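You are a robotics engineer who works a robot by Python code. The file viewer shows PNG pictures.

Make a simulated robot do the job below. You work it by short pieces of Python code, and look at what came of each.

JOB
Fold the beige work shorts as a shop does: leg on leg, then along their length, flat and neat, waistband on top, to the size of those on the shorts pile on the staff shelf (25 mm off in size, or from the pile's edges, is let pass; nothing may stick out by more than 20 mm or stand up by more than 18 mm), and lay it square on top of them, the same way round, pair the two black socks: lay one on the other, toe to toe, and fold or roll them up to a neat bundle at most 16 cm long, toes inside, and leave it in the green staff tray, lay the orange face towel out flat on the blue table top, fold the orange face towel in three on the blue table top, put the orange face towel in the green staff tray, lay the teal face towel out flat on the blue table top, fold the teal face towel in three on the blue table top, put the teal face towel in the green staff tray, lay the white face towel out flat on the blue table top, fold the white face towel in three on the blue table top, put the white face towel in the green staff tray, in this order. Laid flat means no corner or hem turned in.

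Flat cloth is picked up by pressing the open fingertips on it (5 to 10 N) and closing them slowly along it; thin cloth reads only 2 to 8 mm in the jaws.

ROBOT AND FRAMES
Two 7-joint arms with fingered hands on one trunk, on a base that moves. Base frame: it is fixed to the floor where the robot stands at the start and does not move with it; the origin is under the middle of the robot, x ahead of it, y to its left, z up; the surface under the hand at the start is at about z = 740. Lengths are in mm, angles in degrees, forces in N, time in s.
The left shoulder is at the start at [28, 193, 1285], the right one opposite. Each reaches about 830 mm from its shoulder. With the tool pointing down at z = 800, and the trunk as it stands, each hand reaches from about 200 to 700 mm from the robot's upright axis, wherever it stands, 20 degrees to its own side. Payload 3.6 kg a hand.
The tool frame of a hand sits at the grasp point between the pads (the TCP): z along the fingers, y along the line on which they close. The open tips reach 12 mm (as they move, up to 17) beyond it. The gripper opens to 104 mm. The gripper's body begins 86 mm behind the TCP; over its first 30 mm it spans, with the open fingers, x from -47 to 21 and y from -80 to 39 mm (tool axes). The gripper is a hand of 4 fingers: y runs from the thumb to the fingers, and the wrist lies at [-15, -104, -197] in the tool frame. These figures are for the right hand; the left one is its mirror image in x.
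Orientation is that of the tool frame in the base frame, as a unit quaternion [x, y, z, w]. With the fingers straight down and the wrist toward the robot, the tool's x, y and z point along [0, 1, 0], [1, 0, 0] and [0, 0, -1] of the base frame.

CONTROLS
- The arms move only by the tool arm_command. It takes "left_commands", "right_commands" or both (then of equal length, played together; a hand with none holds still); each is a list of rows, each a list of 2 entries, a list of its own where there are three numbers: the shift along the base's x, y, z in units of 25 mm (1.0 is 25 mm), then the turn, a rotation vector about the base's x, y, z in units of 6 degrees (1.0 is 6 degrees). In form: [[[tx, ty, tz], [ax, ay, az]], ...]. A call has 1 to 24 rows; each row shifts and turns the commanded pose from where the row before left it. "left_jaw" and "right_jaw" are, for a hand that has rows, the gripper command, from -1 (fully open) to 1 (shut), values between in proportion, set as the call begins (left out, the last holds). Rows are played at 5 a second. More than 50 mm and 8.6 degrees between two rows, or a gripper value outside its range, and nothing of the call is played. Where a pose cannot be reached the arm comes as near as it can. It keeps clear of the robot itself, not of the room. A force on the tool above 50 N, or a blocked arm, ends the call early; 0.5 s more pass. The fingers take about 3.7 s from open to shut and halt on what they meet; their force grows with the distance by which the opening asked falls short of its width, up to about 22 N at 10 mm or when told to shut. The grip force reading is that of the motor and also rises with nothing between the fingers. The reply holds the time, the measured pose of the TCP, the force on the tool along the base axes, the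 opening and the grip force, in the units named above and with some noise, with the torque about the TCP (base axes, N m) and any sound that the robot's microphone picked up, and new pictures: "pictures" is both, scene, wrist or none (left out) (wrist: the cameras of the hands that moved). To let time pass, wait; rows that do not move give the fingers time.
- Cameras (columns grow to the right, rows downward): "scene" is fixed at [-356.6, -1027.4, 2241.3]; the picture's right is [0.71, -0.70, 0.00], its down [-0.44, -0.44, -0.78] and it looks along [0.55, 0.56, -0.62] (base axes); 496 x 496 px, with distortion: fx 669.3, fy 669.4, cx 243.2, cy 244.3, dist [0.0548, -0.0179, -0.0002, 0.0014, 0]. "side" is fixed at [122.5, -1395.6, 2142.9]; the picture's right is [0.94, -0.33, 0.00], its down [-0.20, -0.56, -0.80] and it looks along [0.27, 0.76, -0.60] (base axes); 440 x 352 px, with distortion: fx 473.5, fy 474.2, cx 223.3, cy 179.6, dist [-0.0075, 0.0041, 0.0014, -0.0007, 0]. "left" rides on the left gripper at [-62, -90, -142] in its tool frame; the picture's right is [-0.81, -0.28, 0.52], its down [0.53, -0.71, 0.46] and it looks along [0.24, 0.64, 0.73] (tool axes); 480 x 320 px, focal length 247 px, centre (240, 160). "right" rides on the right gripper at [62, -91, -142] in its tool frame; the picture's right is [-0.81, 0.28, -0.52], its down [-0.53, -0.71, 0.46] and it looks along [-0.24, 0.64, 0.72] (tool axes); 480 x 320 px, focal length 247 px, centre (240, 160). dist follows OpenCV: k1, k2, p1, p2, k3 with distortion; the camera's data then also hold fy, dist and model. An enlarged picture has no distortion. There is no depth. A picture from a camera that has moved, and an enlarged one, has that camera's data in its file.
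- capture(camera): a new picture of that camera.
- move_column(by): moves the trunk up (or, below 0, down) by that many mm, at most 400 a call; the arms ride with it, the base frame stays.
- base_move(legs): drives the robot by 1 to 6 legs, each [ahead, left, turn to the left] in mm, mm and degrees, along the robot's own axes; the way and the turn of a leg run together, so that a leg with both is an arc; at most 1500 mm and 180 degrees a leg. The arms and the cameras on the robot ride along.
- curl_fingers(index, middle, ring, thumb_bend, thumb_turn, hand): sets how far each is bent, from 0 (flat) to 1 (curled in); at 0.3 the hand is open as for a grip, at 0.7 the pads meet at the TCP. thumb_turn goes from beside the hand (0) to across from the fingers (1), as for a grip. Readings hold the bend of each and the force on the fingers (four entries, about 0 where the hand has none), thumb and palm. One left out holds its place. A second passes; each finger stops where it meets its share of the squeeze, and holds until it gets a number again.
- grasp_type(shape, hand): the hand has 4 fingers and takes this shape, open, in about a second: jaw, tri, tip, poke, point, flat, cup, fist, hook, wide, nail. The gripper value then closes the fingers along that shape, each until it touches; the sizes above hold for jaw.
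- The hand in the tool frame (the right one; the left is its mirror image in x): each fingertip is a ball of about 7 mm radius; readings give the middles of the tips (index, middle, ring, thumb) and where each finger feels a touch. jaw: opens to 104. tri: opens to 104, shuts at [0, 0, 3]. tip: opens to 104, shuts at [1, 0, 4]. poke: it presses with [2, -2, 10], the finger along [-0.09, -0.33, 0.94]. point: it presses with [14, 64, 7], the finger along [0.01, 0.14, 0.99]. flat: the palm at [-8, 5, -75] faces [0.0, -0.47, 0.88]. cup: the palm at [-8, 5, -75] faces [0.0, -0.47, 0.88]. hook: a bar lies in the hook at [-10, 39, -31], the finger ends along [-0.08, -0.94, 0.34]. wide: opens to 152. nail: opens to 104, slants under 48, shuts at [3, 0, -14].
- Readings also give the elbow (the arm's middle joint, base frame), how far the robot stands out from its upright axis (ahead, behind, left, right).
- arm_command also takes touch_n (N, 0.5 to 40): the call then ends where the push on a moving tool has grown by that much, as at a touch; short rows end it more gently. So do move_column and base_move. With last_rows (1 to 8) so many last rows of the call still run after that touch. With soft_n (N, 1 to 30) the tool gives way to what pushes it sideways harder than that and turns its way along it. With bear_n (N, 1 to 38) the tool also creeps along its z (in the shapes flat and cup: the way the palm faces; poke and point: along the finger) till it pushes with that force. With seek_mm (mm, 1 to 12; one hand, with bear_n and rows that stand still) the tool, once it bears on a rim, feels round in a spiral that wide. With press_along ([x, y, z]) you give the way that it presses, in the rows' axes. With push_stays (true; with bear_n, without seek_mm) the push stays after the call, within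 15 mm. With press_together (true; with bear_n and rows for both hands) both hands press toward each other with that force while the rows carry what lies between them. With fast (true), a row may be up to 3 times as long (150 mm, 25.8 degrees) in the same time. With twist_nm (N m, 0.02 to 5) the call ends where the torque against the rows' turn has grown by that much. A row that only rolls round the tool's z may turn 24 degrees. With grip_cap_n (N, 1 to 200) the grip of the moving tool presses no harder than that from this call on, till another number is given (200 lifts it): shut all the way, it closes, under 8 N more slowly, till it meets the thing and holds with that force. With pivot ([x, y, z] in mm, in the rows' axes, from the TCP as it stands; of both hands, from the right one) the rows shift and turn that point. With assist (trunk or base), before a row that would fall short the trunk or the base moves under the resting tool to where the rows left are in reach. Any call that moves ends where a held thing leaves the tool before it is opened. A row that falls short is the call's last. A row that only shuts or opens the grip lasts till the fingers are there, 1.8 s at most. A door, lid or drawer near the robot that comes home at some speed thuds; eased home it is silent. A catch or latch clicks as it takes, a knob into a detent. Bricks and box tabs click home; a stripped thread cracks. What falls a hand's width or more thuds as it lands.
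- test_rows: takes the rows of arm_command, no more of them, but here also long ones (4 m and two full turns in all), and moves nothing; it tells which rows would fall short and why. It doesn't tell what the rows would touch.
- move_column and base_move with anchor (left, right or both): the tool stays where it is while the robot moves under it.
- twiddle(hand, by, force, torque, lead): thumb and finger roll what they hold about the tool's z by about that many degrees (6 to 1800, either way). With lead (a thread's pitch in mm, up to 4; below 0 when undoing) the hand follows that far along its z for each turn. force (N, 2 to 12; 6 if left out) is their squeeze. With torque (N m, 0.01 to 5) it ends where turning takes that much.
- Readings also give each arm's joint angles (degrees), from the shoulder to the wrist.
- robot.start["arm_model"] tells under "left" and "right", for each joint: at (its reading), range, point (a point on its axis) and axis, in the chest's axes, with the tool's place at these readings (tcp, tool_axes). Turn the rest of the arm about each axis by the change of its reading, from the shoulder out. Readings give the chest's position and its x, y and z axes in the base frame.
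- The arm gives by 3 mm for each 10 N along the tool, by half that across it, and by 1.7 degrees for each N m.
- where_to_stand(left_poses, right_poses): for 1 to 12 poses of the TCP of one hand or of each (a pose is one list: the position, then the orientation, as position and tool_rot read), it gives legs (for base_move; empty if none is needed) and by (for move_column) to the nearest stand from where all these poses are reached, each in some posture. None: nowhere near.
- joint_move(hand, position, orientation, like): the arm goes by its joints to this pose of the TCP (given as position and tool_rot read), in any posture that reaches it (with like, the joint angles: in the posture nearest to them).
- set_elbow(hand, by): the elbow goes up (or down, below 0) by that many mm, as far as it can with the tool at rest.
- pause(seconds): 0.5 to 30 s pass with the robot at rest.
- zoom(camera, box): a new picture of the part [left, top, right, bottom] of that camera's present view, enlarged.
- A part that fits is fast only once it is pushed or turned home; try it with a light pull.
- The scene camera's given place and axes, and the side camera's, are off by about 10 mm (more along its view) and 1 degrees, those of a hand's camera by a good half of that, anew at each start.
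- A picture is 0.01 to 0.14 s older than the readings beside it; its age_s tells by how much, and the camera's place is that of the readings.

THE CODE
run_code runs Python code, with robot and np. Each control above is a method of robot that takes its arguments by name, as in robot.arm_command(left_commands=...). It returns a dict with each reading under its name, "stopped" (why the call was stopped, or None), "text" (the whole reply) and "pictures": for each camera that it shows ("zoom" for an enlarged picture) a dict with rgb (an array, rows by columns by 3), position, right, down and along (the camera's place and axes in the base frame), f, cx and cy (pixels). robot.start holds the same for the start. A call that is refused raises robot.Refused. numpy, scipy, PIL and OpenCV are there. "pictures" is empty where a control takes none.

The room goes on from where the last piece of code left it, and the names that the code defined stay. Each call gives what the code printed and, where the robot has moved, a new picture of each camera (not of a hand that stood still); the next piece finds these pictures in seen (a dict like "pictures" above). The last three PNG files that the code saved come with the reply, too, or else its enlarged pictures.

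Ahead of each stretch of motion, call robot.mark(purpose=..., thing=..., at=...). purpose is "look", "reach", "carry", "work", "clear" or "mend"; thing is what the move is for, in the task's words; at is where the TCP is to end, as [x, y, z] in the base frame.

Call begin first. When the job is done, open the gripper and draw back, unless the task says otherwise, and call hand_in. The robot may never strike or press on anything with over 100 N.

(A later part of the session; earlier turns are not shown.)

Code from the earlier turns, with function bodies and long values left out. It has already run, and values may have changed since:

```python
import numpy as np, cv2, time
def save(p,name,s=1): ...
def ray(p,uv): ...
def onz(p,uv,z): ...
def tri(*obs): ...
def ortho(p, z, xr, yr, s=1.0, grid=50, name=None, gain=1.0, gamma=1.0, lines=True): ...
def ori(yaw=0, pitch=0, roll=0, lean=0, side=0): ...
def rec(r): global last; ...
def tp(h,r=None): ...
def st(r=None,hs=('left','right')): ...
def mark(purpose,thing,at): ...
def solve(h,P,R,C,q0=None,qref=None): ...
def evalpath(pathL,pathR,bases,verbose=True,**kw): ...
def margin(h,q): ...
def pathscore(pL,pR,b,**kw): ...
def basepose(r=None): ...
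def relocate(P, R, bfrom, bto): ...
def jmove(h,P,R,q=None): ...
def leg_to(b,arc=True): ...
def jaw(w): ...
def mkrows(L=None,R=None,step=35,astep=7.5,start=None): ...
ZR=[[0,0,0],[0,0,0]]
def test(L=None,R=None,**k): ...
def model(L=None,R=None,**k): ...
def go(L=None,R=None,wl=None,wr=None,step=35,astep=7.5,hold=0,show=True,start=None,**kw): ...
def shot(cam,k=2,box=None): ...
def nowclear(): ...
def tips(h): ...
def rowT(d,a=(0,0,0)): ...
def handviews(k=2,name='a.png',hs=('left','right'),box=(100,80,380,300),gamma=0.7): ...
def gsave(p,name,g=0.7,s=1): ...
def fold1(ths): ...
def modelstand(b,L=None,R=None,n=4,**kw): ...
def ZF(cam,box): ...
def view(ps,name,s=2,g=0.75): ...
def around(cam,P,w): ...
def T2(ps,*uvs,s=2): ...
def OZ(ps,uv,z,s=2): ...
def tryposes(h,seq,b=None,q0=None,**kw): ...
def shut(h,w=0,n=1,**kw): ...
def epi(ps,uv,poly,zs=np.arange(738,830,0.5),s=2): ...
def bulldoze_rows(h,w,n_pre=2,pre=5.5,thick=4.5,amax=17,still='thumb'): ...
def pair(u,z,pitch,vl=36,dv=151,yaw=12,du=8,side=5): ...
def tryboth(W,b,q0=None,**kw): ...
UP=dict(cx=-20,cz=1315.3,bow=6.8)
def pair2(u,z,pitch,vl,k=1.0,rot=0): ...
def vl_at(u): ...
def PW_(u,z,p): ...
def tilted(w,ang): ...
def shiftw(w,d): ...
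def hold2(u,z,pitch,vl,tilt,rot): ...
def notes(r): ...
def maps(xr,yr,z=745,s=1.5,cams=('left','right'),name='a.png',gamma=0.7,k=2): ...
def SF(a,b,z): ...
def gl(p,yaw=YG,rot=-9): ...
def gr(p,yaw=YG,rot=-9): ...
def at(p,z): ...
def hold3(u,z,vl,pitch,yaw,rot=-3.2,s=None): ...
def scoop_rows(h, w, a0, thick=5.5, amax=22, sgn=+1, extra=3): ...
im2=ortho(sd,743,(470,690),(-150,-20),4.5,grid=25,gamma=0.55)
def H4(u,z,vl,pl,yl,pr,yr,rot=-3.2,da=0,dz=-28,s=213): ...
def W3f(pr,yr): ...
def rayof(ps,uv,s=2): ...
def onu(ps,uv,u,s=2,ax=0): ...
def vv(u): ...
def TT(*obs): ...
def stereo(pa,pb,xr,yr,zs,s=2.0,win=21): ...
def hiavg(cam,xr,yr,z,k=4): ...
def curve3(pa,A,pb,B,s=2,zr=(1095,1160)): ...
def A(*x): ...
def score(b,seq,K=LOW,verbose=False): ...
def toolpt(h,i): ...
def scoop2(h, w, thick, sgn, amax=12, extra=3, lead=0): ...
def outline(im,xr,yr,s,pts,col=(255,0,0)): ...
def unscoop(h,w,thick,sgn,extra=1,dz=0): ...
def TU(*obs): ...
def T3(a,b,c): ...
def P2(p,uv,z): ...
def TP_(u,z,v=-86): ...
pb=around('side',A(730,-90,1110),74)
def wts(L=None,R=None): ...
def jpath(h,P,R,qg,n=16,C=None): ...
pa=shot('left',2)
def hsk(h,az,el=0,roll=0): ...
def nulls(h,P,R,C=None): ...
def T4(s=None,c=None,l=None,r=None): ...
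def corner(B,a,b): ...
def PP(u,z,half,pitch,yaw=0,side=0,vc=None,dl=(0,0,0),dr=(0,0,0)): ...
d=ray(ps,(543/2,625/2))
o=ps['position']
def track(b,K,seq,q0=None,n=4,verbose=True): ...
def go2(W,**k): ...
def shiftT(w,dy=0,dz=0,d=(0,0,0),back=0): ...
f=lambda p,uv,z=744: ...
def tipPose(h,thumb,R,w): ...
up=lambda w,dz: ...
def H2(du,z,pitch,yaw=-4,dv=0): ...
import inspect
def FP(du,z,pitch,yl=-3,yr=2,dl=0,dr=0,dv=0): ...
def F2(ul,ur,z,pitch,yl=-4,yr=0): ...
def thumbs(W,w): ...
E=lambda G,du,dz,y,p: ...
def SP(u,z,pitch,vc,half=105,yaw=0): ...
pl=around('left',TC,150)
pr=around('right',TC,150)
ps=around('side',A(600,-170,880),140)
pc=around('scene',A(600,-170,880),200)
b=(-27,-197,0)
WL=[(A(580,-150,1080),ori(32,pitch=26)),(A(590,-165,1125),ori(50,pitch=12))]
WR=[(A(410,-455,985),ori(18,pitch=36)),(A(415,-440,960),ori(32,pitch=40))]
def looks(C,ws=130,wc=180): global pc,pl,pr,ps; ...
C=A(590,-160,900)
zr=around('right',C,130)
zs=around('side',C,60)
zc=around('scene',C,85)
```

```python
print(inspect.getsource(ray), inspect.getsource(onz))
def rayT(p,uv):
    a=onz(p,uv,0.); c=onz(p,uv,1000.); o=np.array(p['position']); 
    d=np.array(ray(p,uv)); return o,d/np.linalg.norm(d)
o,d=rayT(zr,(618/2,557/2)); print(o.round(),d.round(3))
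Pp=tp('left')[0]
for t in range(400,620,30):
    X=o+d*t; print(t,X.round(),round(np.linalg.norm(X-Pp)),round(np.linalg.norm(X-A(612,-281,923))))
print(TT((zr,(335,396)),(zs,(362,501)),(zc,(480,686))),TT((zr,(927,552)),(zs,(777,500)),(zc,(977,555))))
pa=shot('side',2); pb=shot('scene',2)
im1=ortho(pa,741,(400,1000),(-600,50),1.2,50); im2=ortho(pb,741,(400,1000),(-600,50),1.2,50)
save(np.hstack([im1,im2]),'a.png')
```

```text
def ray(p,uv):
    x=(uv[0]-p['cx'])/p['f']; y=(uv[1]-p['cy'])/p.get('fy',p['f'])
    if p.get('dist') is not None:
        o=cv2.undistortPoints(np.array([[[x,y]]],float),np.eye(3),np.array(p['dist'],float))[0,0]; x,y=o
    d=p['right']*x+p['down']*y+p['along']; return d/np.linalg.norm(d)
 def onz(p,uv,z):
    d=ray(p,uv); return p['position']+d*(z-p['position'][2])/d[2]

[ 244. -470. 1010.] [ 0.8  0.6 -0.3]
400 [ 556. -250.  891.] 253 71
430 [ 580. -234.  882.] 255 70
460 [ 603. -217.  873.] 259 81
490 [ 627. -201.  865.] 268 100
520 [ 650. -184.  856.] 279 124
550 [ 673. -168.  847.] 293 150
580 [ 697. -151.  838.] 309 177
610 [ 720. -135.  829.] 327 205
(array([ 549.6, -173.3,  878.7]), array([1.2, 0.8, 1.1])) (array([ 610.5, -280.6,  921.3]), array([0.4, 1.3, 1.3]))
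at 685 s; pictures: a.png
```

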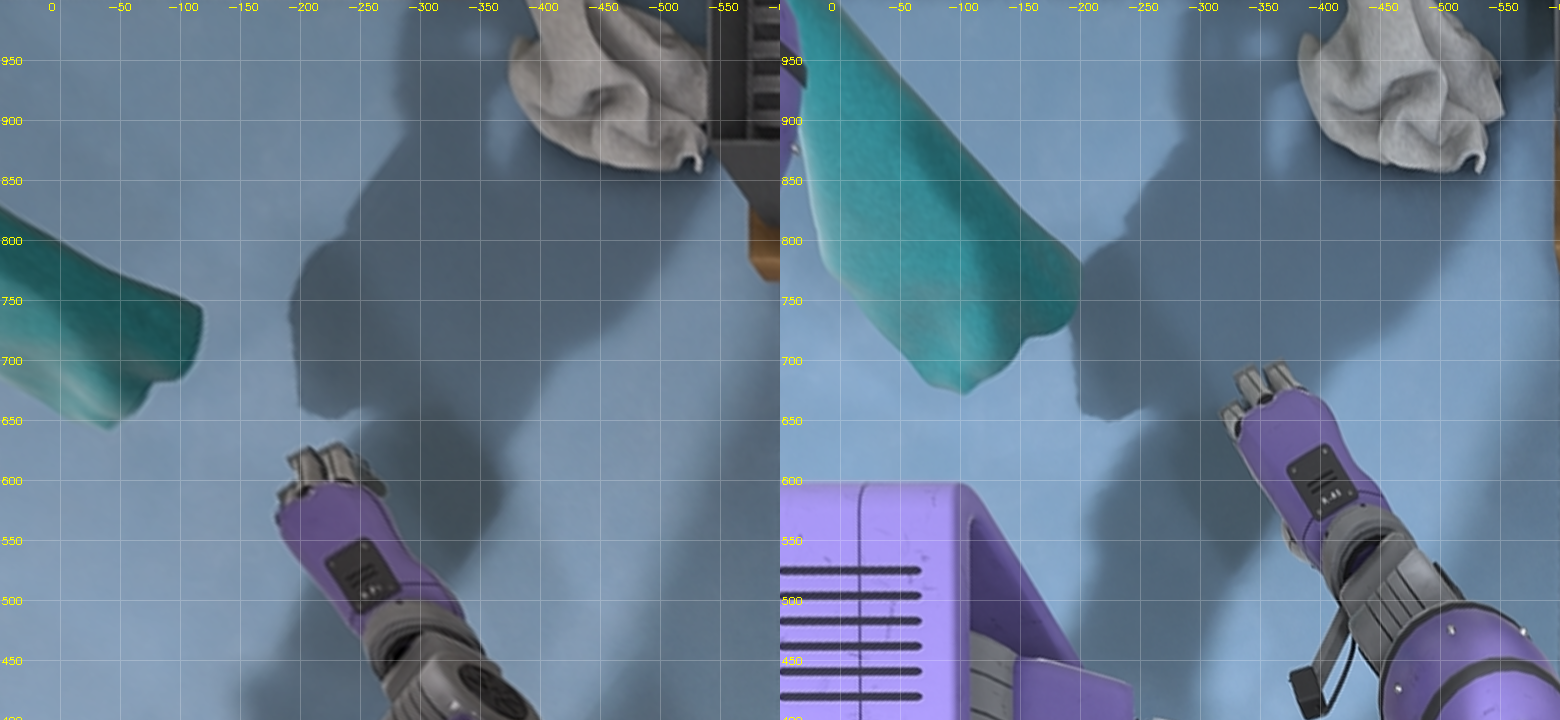

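```python
Rr=tp('right')
for fin in [(A(580,-190,1115),ori(-80,pitch=20)),(A(570,-200,1115),ori(-90,pitch=25)),(A(560,-200,1130),ori(-100,pitch=35))]:
    seq=[(tp('left'),None),((A(590,-170,1120),ori(10,pitch=25)),None),((A(585,-180,1118),ori(-35,pitch=25)),None),(fin,None)]
    track(b,UP,seq); print()
```

```text
[74, -18, -29, 45, -28, -100, 71] e0 tray9:90 b99 | [74, -18, -29, 45, -28, -100, 71] e0 tray9:90 b99
[55, 1, -37, 86, -15, -80, 44] e0 tray9:86 b153 | [55, 1, -37, 86, -15, -80, 44] e0 tray9:86 b153
[57, 17, -34, 85, 41, -56, 0] e0 tray9:83 b173 | [57, 17, -34, 85, 41, -56, 0] e0 tray9:83 b173
[80, 5, -28, 30, 82, -79, -72] e0 tray9:87 b130 | [80, 5, -28, 30, 82, -79, -72] e0 tray9:87 b130

[74, -18, -29, 45, -28, -100, 71] e0 tray9:90 b99 | [74, -18, -29, 45, -28, -100, 71] e0 tray9:90 b99
[55, 1, -37, 86, -15, -80, 44] e0 tray9:86 b153 | [55, 1, -37, 86, -15, -80, 44] e0 tray9:86 b153
[57, 17, -34, 85, 41, -56, 0] e0 tray9:83 b173 | [57, 17, -34, 85, 41, -56, 0] e0 tray9:83 b173
[82, 2, -25, 20, 86, -85, -84] e11 tray9:108 b123 | [82, 2, -25, 20, 86, -85, -84] e11 tray9:108 b123

[74, -18, -29, 45, -28, -100, 71] e0 tray9:90 b99 | [74, -18, -29, 45, -28, -100, 71] e0 tray9:90 b99
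[55, 1, -37, 86, -15, -80, 44] e0 tray9:86 b153 | [55, 1, -37, 86, -15, -80, 44] e0 tray9:86 b153
[57, 17, -34, 85, 41, -56, 0] e0 tray9:83 b173 | [57, 17, -34, 85, 41, -56, 0] e0 tray9:83 b173
[88, 0, -20, 3, 91, -94, -99] e30 tray5:123 b112 | [88, 0, -20, 3, 91, -94, -99] e30 tray5:123 b112
at 685 s; pictures: none, as the robot has not moved
```

```python
fin=(A(525,-150,1130),ori(-80,pitch=22))
WL=[(A(580,-160,1125),ori(10,pitch=25)),(A(555,-155,1128),ori(-35,pitch=25)),fin]
track(b,UP,[(tp('left'),None)]+[(w,None) for w in WL])
t=test(WL,None)
if 'every row' in t['text']:
    mark('work','teal face towel',fin[0])
    go(L=WL,astep=8,hold=3)
    looks(A(510,-150,960))
```

```text
[74, -18, -29, 45, -28, -100, 71] e0 tray9:90 b99 | [74, -18, -29, 45, -28, -100, 71] e0 tray9:90 b99
[53, 2, -36, 90, -14, -82, 43] e0 tray9:97 b153 | [53, 2, -36, 90, -14, -82, 43] e0 tray9:97 b153
[53, 21, -31, 95, 42, -61, 2] e0 tray9:114 b180 | [53, 21, -31, 95, 42, -61, 2] e0 tray9:114 b180
[66, 18, -27, 64, 87, -82, -56] e0 tray9:144 b167 | [66, 18, -27, 64, 87, -82, -56] e0 tray9:144 b167
test 18 every row is in reach
left fingertips at the last pose, as now bent (base frame): [[544.0, 5.0, 1128.0], [560.0, 9.0, 1128.0], [572.0, 23.0, 1130.0], [544.0, 20.0, 1122.0]]
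t 689.1 stopped None | base [ -27.1 -197. ] 0.3 chest [ -42.6 -202.  1315.2] bow 6.9 [-536.0, 0.0]
  left [ 524.9 -149.3 1129.8] y [0.16, -0.91, 0.37] z [0.07, -0.37, -0.93] F [ 0.4  0.2 -0.5] w 0.0 gf 22.2 ff [0.0, 0.0, 0.0, 0.0, 0.0, 0.1] 
     el [ 243.9  100.1 1192. ] q [67.9, 23.5, -36.9, 65.9, 95.5, -76.5, -55.6]
offsets [0, 880, 1872]
offsets [0, 960, 1920]
at 692 s; pictures: scene, left, side, b.png, a.png
```

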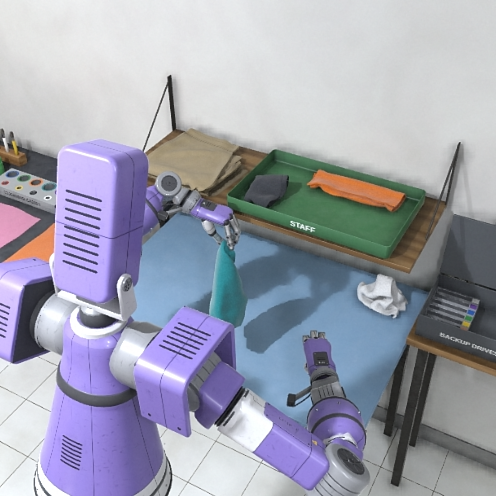

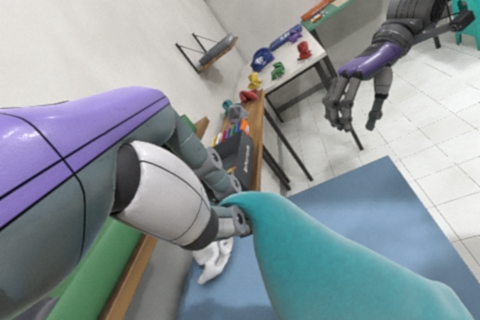

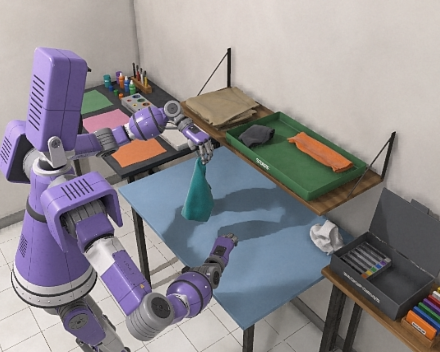

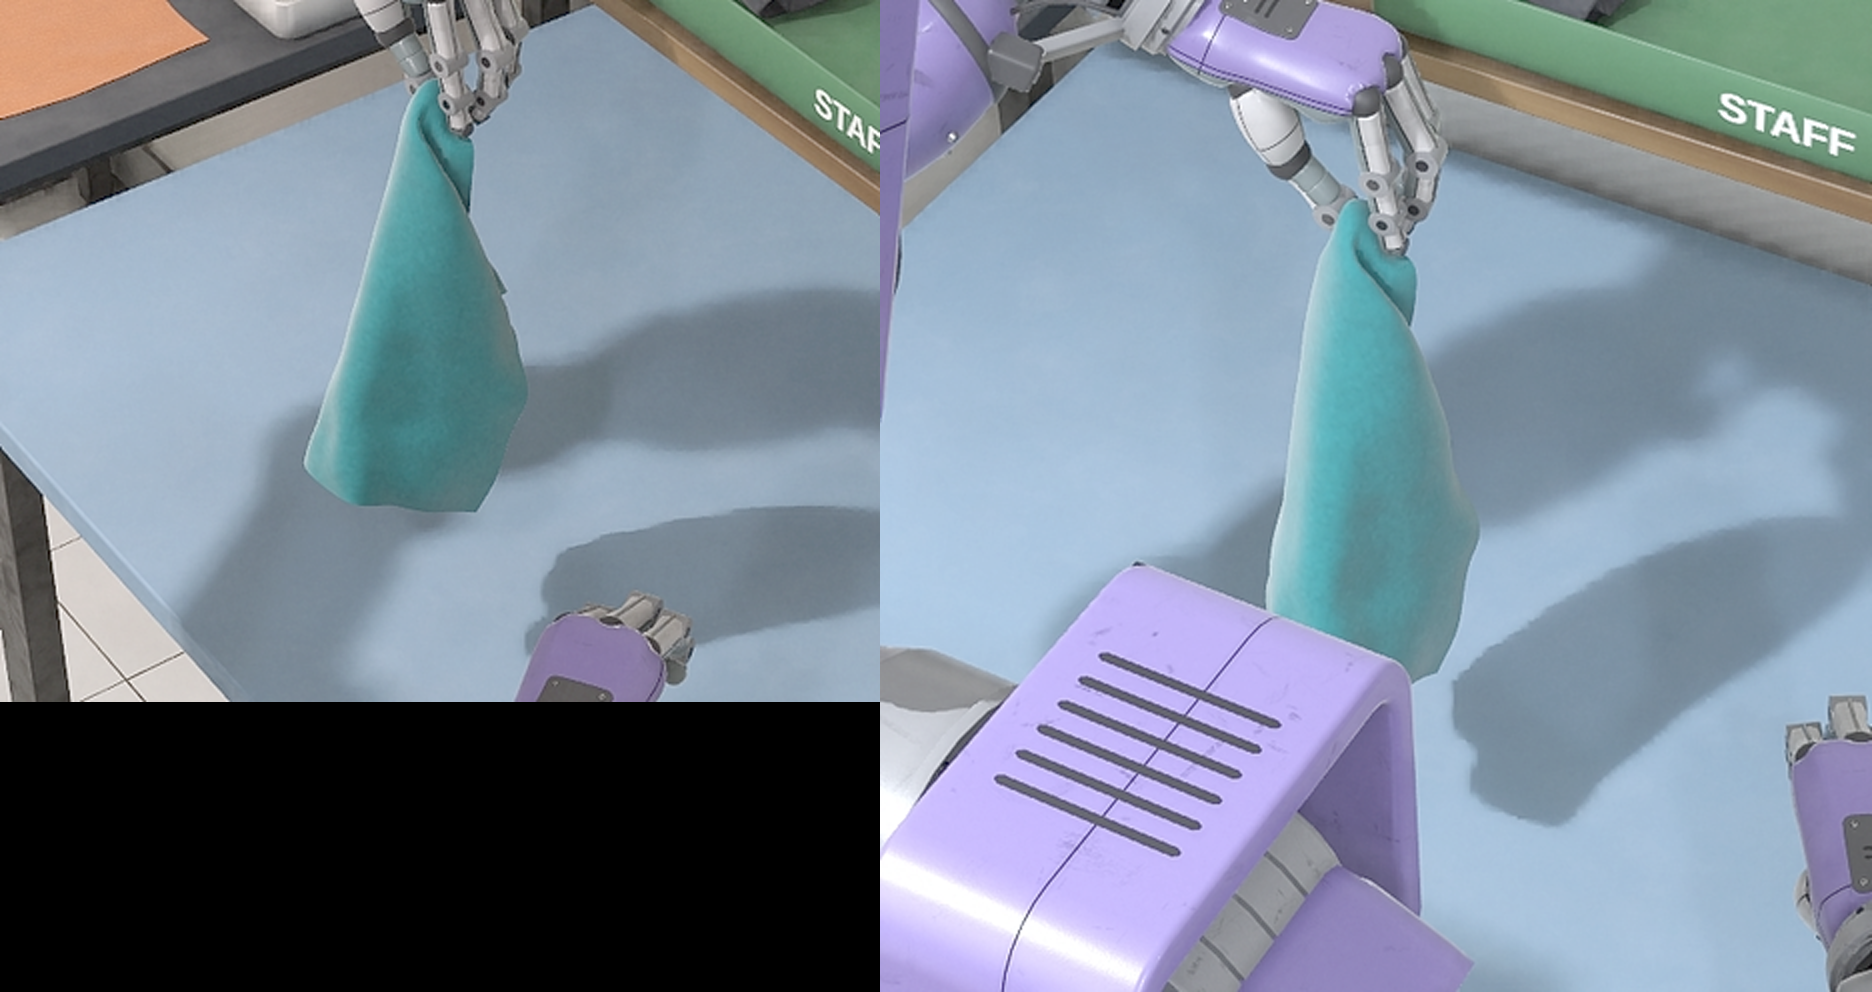

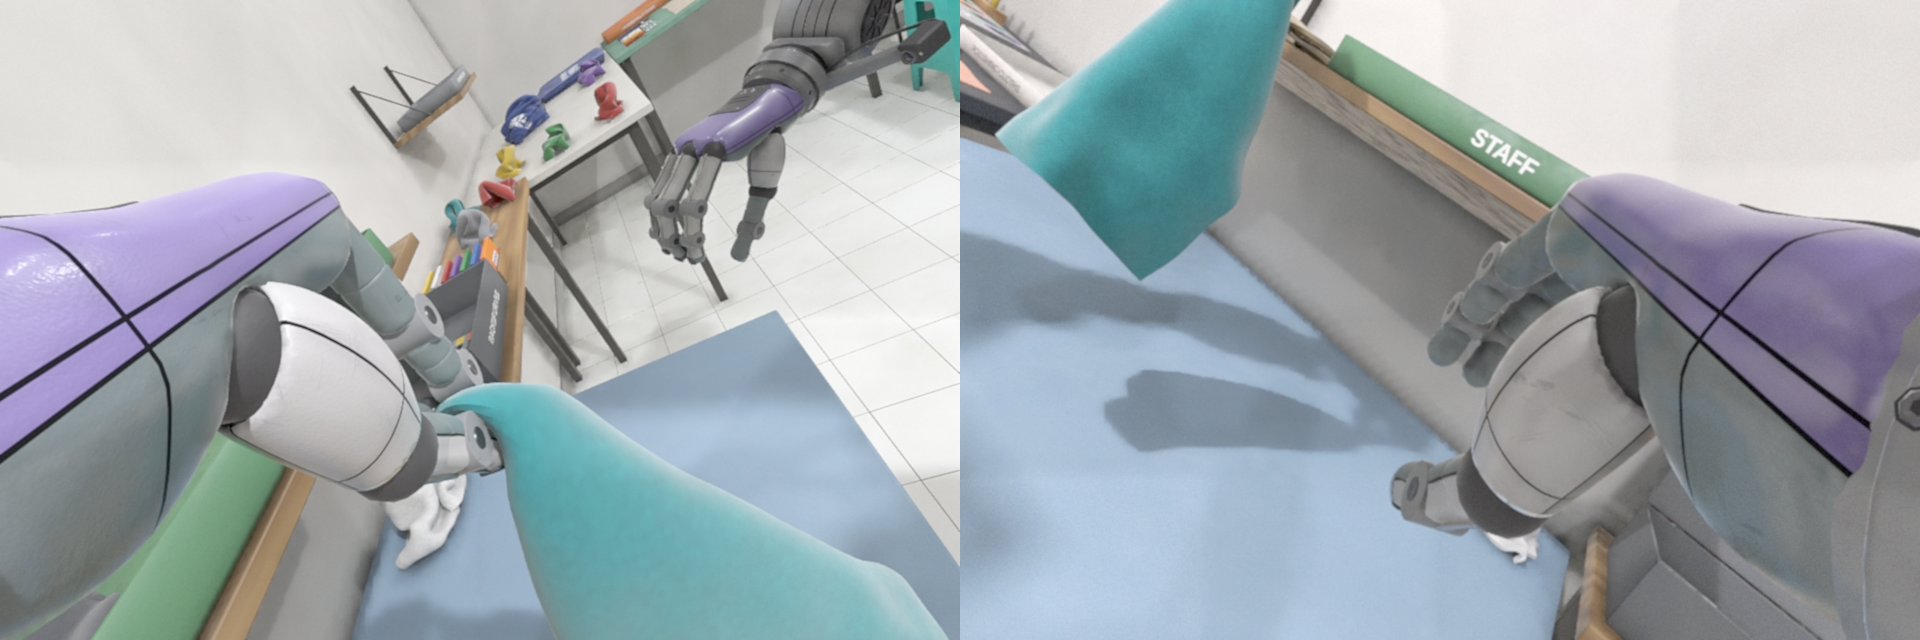

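```python
X=T4(s=(476,512),r=(182,279)); print(X); C=X[0]+A(0,0,30)
zr=around('right',C,150); zs=around('side',C,50); zc=around('scene',C,70)
view([zr],'a.png',2,0.6); view([zs,zc],'b.png',2,0.6)
```

```text
(array([ 510.2, -179.9,  857.4]), array([2.2, 2.2]))
offsets [0, 960]
offsets [0, 880, 1872]
at 692 s; pictures: a.png, b.png
```

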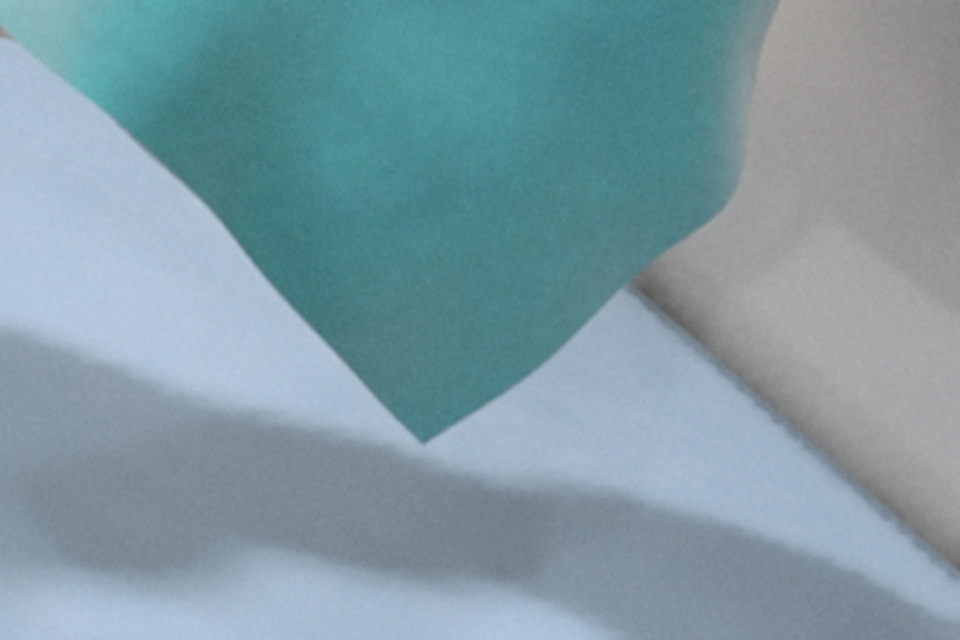

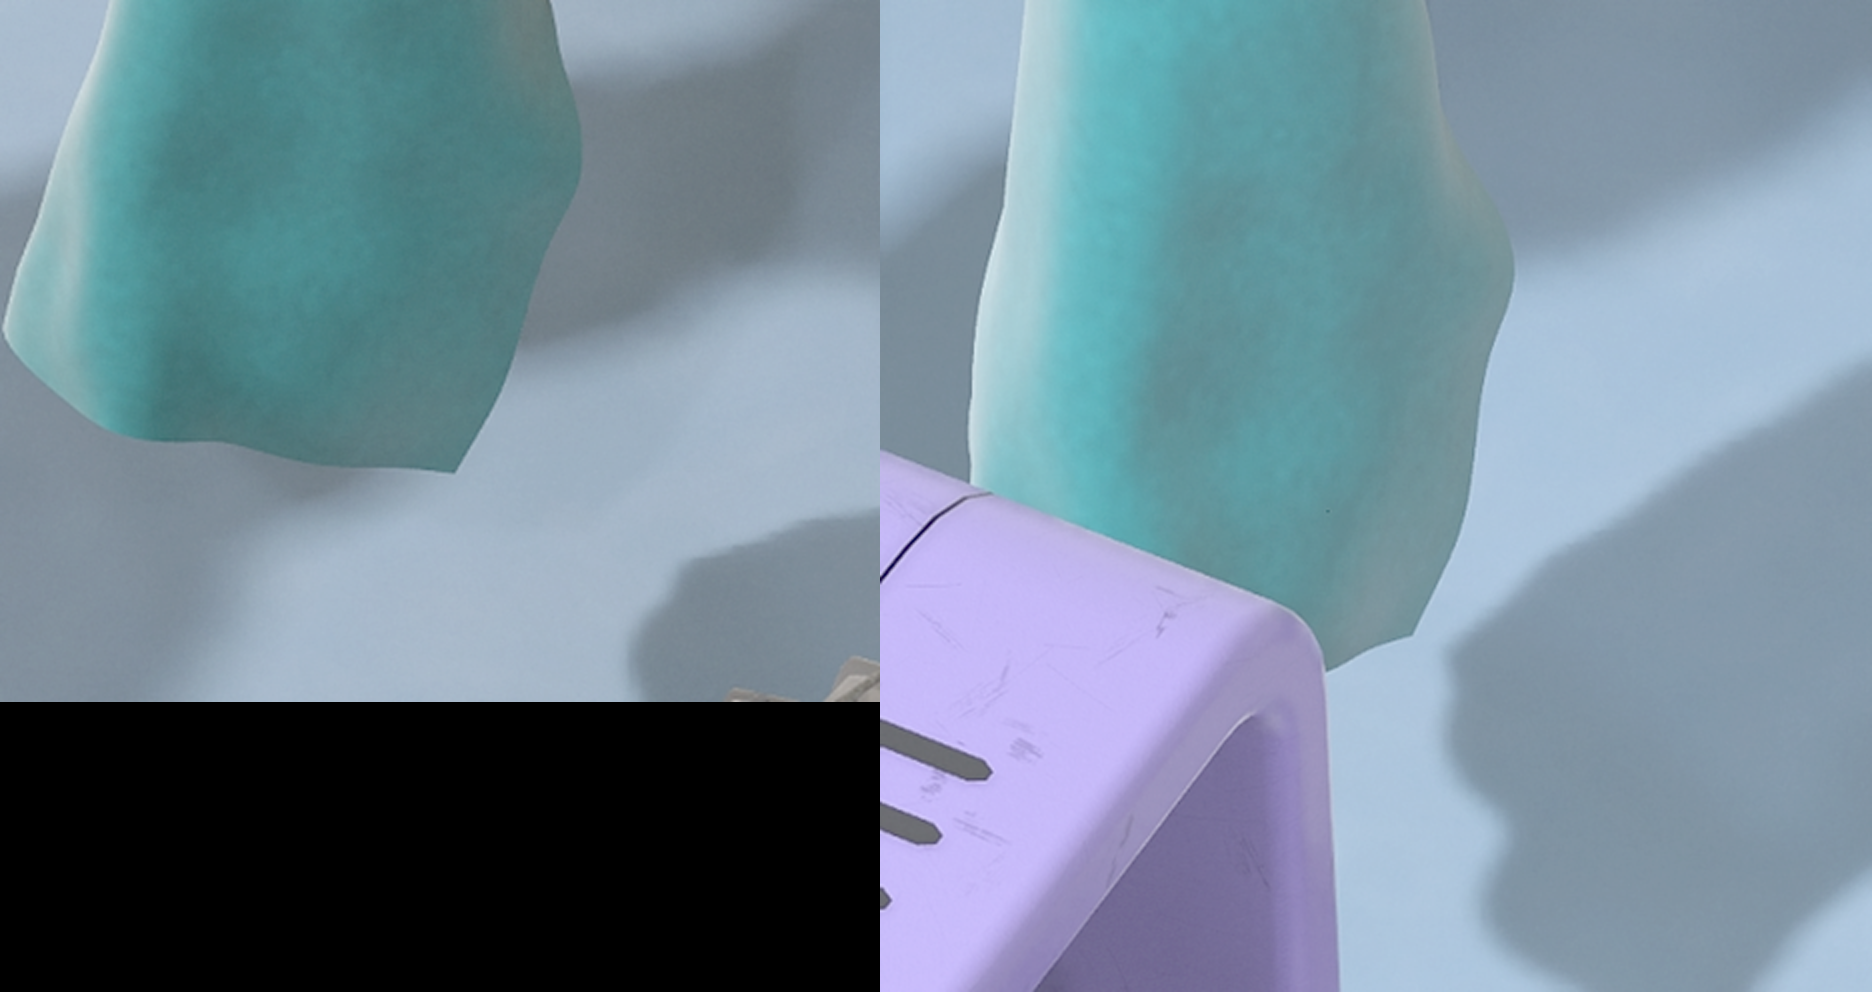

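```python
def polymatch(p1,uv,p2,poly):
    best=None
    for a,b_ in zip(poly[:-1],poly[1:]):
        for t in np.linspace(0,1,25):
            q=np.array(a)*(1-t)+np.array(b_)*t
            X,e=tri((p1,(uv[0]/2,uv[1]/2)),(p2,(q[0]/2,q[1]/2)))
            if best is None or np.sum(e)<best[0]: best=(np.sum(e),X)
    return best[1]
K0=TT((zr,(423,443)),(zs,(456,472)),(zc,(533,634))); print(K0); K0=K0[0]
hb=[(423,443),(350,363),(270,280),(212,210),(110,112),(5,35)]
hs_=[(423,443),(530,376),(625,287),(660,255),(728,205),(745,165)]
B=[polymatch(zs,uv,zr,hb) for uv in [(380,466),(300,463),(220,443),(150,440)]]
S=[polymatch(zs,uv,zr,hs_) for uv in [(487,415),(517,338),(543,255),(577,190)]]
print(np.round(B),np.round(S))
e1=B[1]-K0; e1/=np.linalg.norm(e1); e2=S[1]-K0; e2/=np.linalg.norm(e2); n=np.cross(e1,e2); n/=np.linalg.norm(n)
print(e1.round(2),e2.round(2),n.round(2),np.degrees(np.arccos(e1@e2)))
```

```text
(array([ 506.8, -185.8,  858.2]), array([0.4, 0.9, 0.6]))
[[ 487. -183.  870.]
 [ 466. -184.  883.]
 [ 448. -179.  895.]
 [ 430. -178.  905.]] [[ 481. -237.  927.]
 [ 507. -211.  918.]
 [ 604.  -83.  805.]
 [ 569. -148.  887.]]
[-0.9  0.   0.5] [ 0.  -0.4  0.9] [0.3 0.9 0.4] 63.117344361279144
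at 692 s; pictures: none, as the robot has not moved
```

```python
kk=TT((zr,(738,188)),(zs,(580,175)),(zc,(635,272))); print(kk)
print(TT((zr,(530,376)),(zs,(497,393)),(zc,(578,535))))
print([ (j['range']) for j in robot.start['arm_model']['right']['joints']] if 'joints' in robot.start['arm_model']['right'] else robot.start['arm_model']['right'].keys())
for dz in (0,60,120):
  for el in (15,30,45):
    for az in (0,20):
        s=score(b,[(None,(A(503,-185,876+dz),hsk('right',az,el,0)))],UP); print(dz,el,az,{k:v for k,v in s.items() if k!='arms'})
```

```text
(array([ 533.7, -197.6,  942.4]), array([0.4, 1. , 1.2]))
(array([ 514.4, -193.1,  883.5]), array([0.7, 1.1, 0.6]))
dict_keys(['at', 'range', 'point', 'axis', 'slides', 'tcp', 'tool_axes'])
0 15 0 {'e': 224, 'env': 90, 'body': 44, 'jm': 1}
0 15 20 {'e': 30, 'env': 76, 'body': 29, 'jm': 2}
0 30 0 {'e': 134, 'env': 74, 'body': 77, 'jm': 1}
0 30 20 {'e': 65, 'env': 76, 'body': 59, 'jm': 2}
0 45 0 {'e': 162, 'env': 70, 'body': 37, 'jm': 1}
0 45 20 {'e': 105, 'env': 80, 'body': 69, 'jm': 1}
60 15 0 {'e': 203, 'env': 111, 'body': 52, 'jm': 1}
60 15 20 {'e': 1, 'env': 100, 'body': 19, 'jm': 1}
60 30 0 {'e': 109, 'env': 78, 'body': 54, 'jm': 1}
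60 30 20 {'e': 32, 'env': 86, 'body': 43, 'jm': 1}
60 45 0 {'e': 127, 'env': 77, 'body': 86, 'jm': 1}
60 45 20 {'e': 67, 'env': 82, 'body': 64, 'jm': 1}
120 15 0 {'e': 149, 'env': 147, 'body': 59, 'jm': 1}
120 15 20 {'e': 9, 'env': 148, 'body': -27, 'jm': 1}
120 30 0 {'e': 228, 'env': 114, 'body': 61, 'jm': 1}
120 30 20 {'e': 5, 'env': 99, 'body': 49, 'jm': 1}
120 45 0 {'e': 89, 'env': 93, 'body': 82, 'jm': 1}
120 45 20 {'e': 39, 'env': 93, 'body': 56, 'jm': 1}
at 692 s; pictures: none, as the robot has not moved
```

```python
print(robot.start['arm_model']['right']['range'])
for P in [A(500,-186,876),A(440,-200,876),A(440,-260,900)]:
  for el in (-10,10):
    print(P,el,[ (az,)+tuple(v for k,v in score(b,[(None,(P,hsk('right',az,el,0)))],UP).items() if k!='arms') for az in (130,145,160,175)])
```

```text
[[-66.0, 170.0], [-23.0, 147.0], [-147.0, 147.0], [2.0, 144.0], [-164.0, 164.0], [-115.0, 115.0], [-172.0, 172.0]]
[ 500. -186.  876.] -10 [(130, 82, 153, 155, 16), (145, 110, 170, 150, 6), (160, 145, 171, 141, 2), (175, 173, 152, 133, 1)]
[ 500. -186.  876.] 10 [(130, 111, 129, 144, 16), (145, 136, 152, 157, 7), (160, 173, 180, 147, 1), (175, 202, 173, 141, 1)]
[ 440. -200.  876.] -10 [(130, 44, 133, 142, 22), (145, 78, 153, 158, 16), (160, 108, 172, 157, 16), (175, 131, 168, 142, 6)]
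[ 440. -200.  876.] 10 [(130, 78, 105, 137, 16), (145, 108, 132, 148, 16), (160, 127, 151, 158, 9), (175, 165, 182, 147, 3)]
[ 440. -260.  900.] -10 [(130, 39, 151, 164, 1), (145, 71, 173, 168, 17), (160, 100, 175, 162, 9), (175, 128, 153, 143, 1)]
[ 440. -260.  900.] 10 [(130, 70, 121, 168, 1), (145, 101, 149, 159, 12), (160, 130, 177, 168, 4), (175, 152, 183, 154, 1)]
at 692 s; pictures: none, as the robot has not moved
```

```python
RL=tp('left')[1]
WL=[(A(478,-228,1050),RL),(A(476,-215,1022),RL),(A(476,-178,1003),RL),(A(478,-130,965),RL),(A(480,-88,922),RL)]
WR=[(A(420,-430,930),ori(42,pitch=34)),(A(422,-415,905),ori(50,pitch=28)),(A(426,-395,880),ori(56,pitch=22)),(A(430,-370,855),ori(62,pitch=16)),(A(434,-340,835),ori(66,pitch=12))]
print(score(b,list(zip(WL,WR))+[(WL[-1],(A(450,-235,755),ori(68,pitch=3.5)))],UP))
t=test(WL+[WL[-1]],WR+[(A(450,-235,755),ori(68,pitch=3.5))])
if 'every row' in t['text']:
    mark('work','teal face towel',WL[-1][0])
    go(WL,WR,wr=34,step=20)
    looks(A(460,-200,780),90,130)
```

```text
{'e': 1, 'env': 80, 'body': 152, 'jm': 32, 'arms': 131}
test 14 every row is in reach
left fingertips at the last pose, as now bent (base frame): [[484.0, 48.0, 920.0], [497.0, 57.0, 920.0], [510.0, 68.0, 922.0], [478.0, 62.0, 915.0]]
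right fingertips at the last pose, as now bent (base frame): [[497.0, -65.0, 753.0], [514.0, -67.0, 753.0], [530.0, -68.0, 757.0], [498.0, -121.0, 750.0]]
t 696.0 stopped None | base [ -27.1 -197. ] 0.3 chest [ -42.5 -201.8 1315.3] bow 6.8 [-536.0, 0.0]
  left [480.3 -87.4 923. ] y [0.16, -0.91, 0.37] z [0.07, -0.37, -0.93] F [ 0.6  0.5 -0.1] w 0.0 gf 21.7 ff [0.1, 0.0, 0.0, 0.0, 0.0, 0.0] 
     el [ 180.9  116.2 1111. ] q [47.4, 26.5, -34.3, 57.3, 99.0, -70.2, -83.1]
  right [ 434.8 -340.1  835.5] y [0.4, 0.89, 0.21] z [0.08, 0.19, -0.98] F [ 0.6 -0.5  0. ] w 33.2 gf 0.0 ff [0.1, 0.0, 0.1, 0.1, 0.1, 0.0] 
     el [ 209.  -578.4 1208. ] q [75.3, 41.0, -117.1, 71.8, -7.6, 21.5, 72.8]
offsets [0, 880, 1872]
offsets [0, 960, 1920]
at 696 s; pictures: scene, right, left, side, b.png, a.png
```

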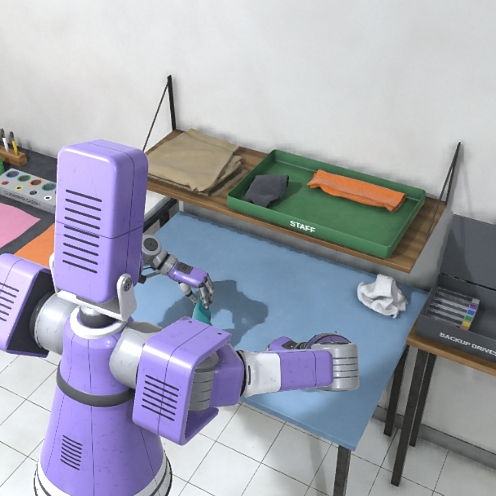

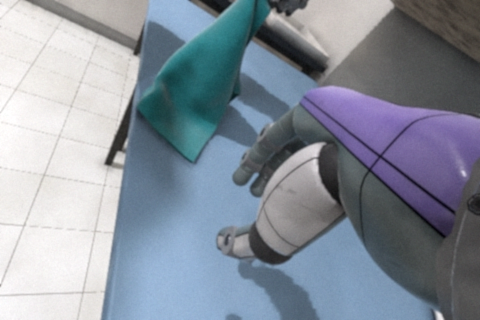

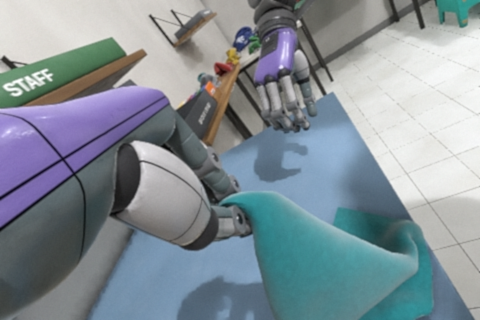

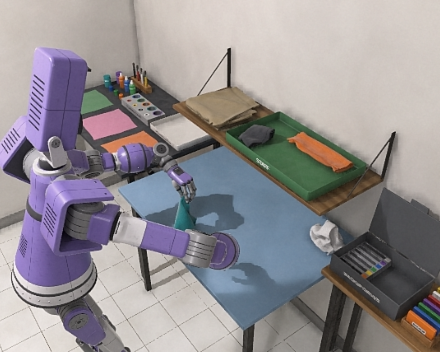

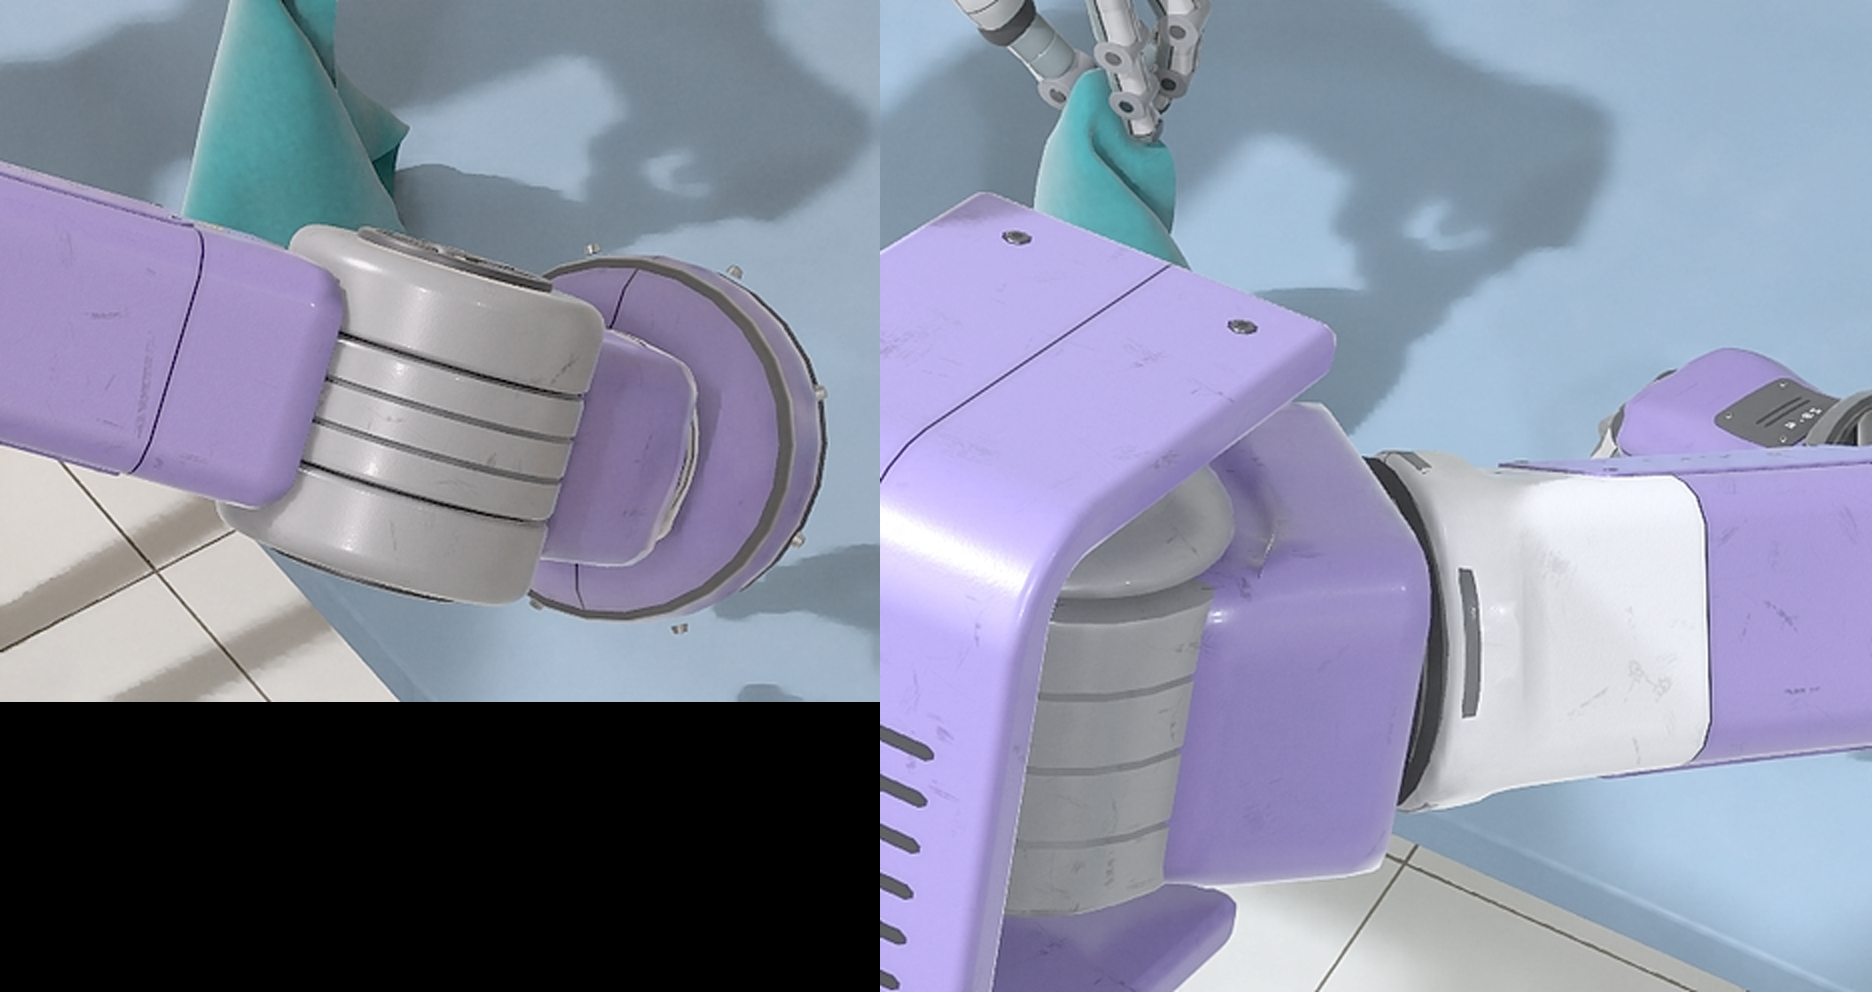

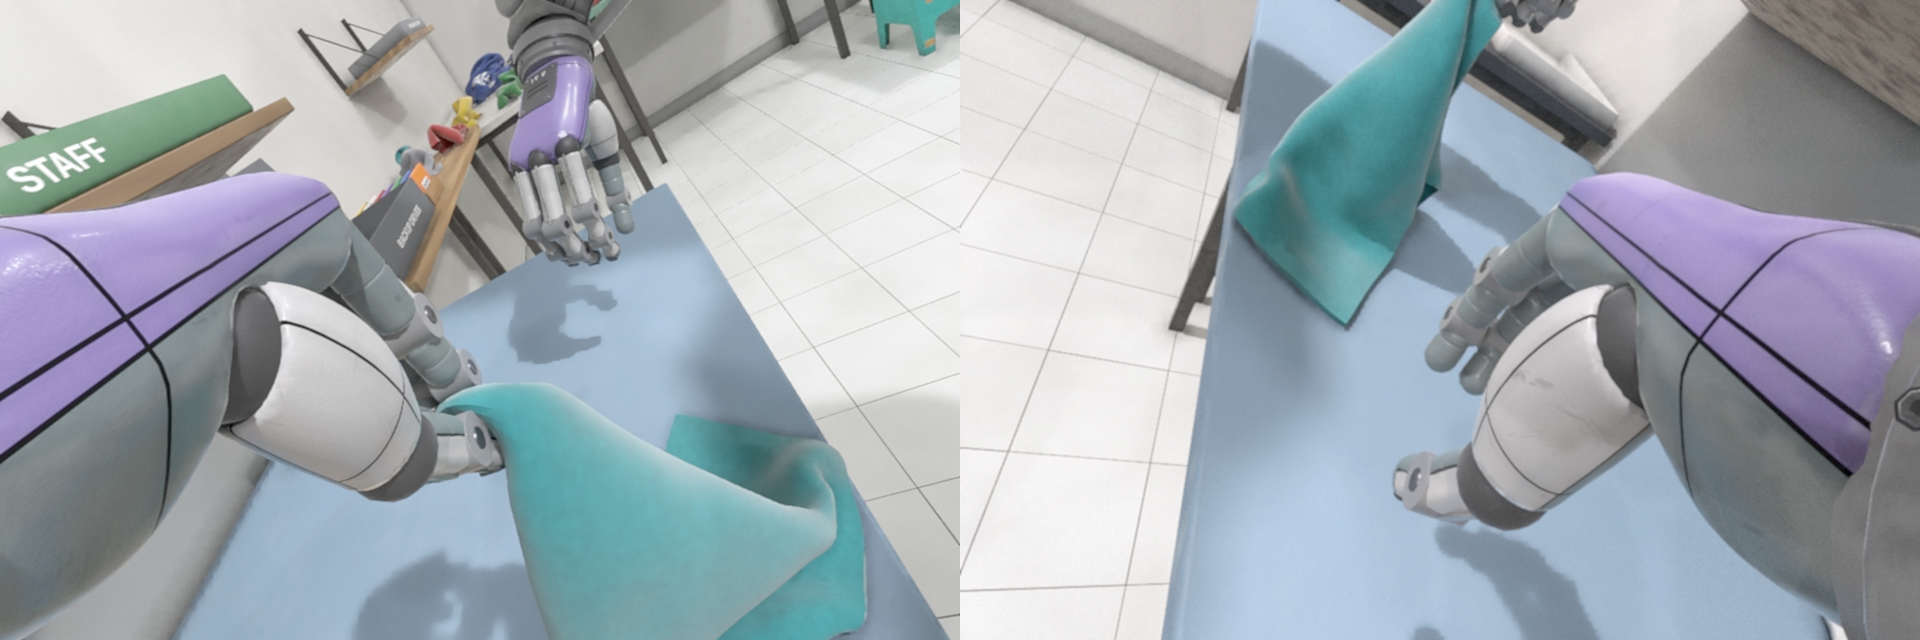

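```python
print(TU((pl,(677,414)),(pr,(387,323))), f(pl,(677,414)), f(pr,(387,323)))
print('hem a',f(pr,(345,290)),f(pr,(300,245)),'hem b',f(pr,(415,282)),f(pr,(433,255)))
im1=ortho(pr,744,(340,560),(-260,-40),3,20); im2=ortho(pl,744,(340,560),(-260,-40),3,20)
save(np.hstack([im1,im2]),'a.png')
```

```text
(array([ 447. , -226.7,  744. ]), array([1.1, 1.1])) [ 448.1 -227.2  744. ] [ 445.7 -226.8  744. ]
hem a [ 418.6 -209.2  744. ] [ 389.9 -182.3  744. ] hem b [ 470.3 -181.9  744. ] [ 490.1 -145.3  744. ]
at 696 s; pictures: a.png
```

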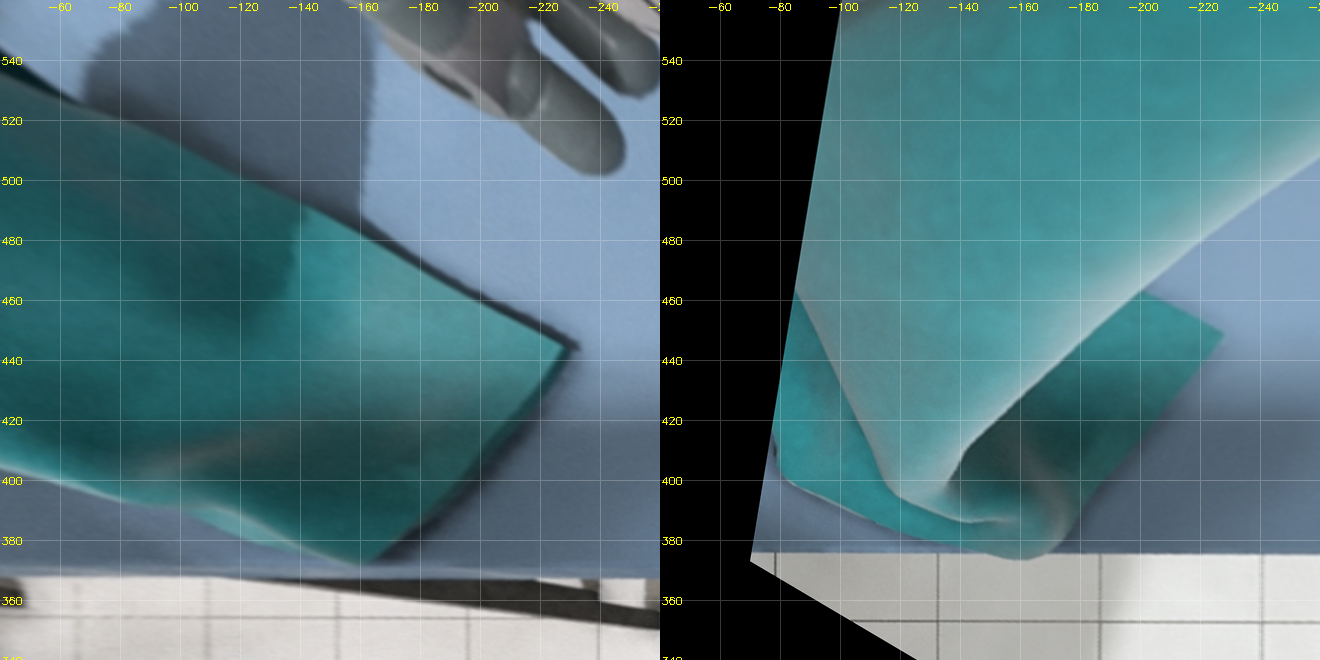

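```python
yw=68; e1=A(np.cos(np.radians(yw)),np.sin(np.radians(yw)),0); e2=A(-e1[1],e1[0],0)
th=A(447,-227,748.5)+18*e2-7*e1
G=tipPose('right',th,ori(yw,pitch=3.5),33); print(G[0])
mark('reach','teal face towel',G[0])
go(R=[(G[0]+A(0,-14,36),ori(yw,pitch=6)),up(G,5)],wr=33,step=24,show=False)
r=rec(robot.arm_command(right_commands=[ZR]*5,bear_n=5,press_along=[0,0,-1])); print(notes(r)); st(hs=['right']); print(tips('right').round(1))
zr=around('right',tp('right')[0],220); zl=around('left',tp('right')[0],120); view([zl,zr],'a.png',2,0.6)
```

```text
[ 436.6 -204.7  752.3]
['right_touch: [-, -, -, [3.9, -27.6, 12.0]]']
t 700.0 stopped None | base [ -27.1 -197. ] 0.3 chest [ -42.8 -202.  1315.2] bow 6.8 [-536.0, 0.0]
  right [ 436.4 -204.9  753.8] y [0.37, 0.93, 0.06] z [0.03, 0.06, -1.0] F [ 0.1 -0.4  2.8] w 32.5 gf 0.0 ff [0.0, 0.0, 0.1, 0.0, 1.8, 0.0] 
     el [ 247.4 -432.2 1158. ] q [70.2, 11.4, -127.2, 48.9, -5.6, 15.7, 83.4]
[[ 438.7 -180.9  752. ]
 [ 456.1 -186.5  751.5]
 [ 469.8 -193.   755.3]
 [ 426.3 -227.2  749.6]]
offsets [0, 960, 1920]
at 700 s; pictures: scene, right, side, a.png
```

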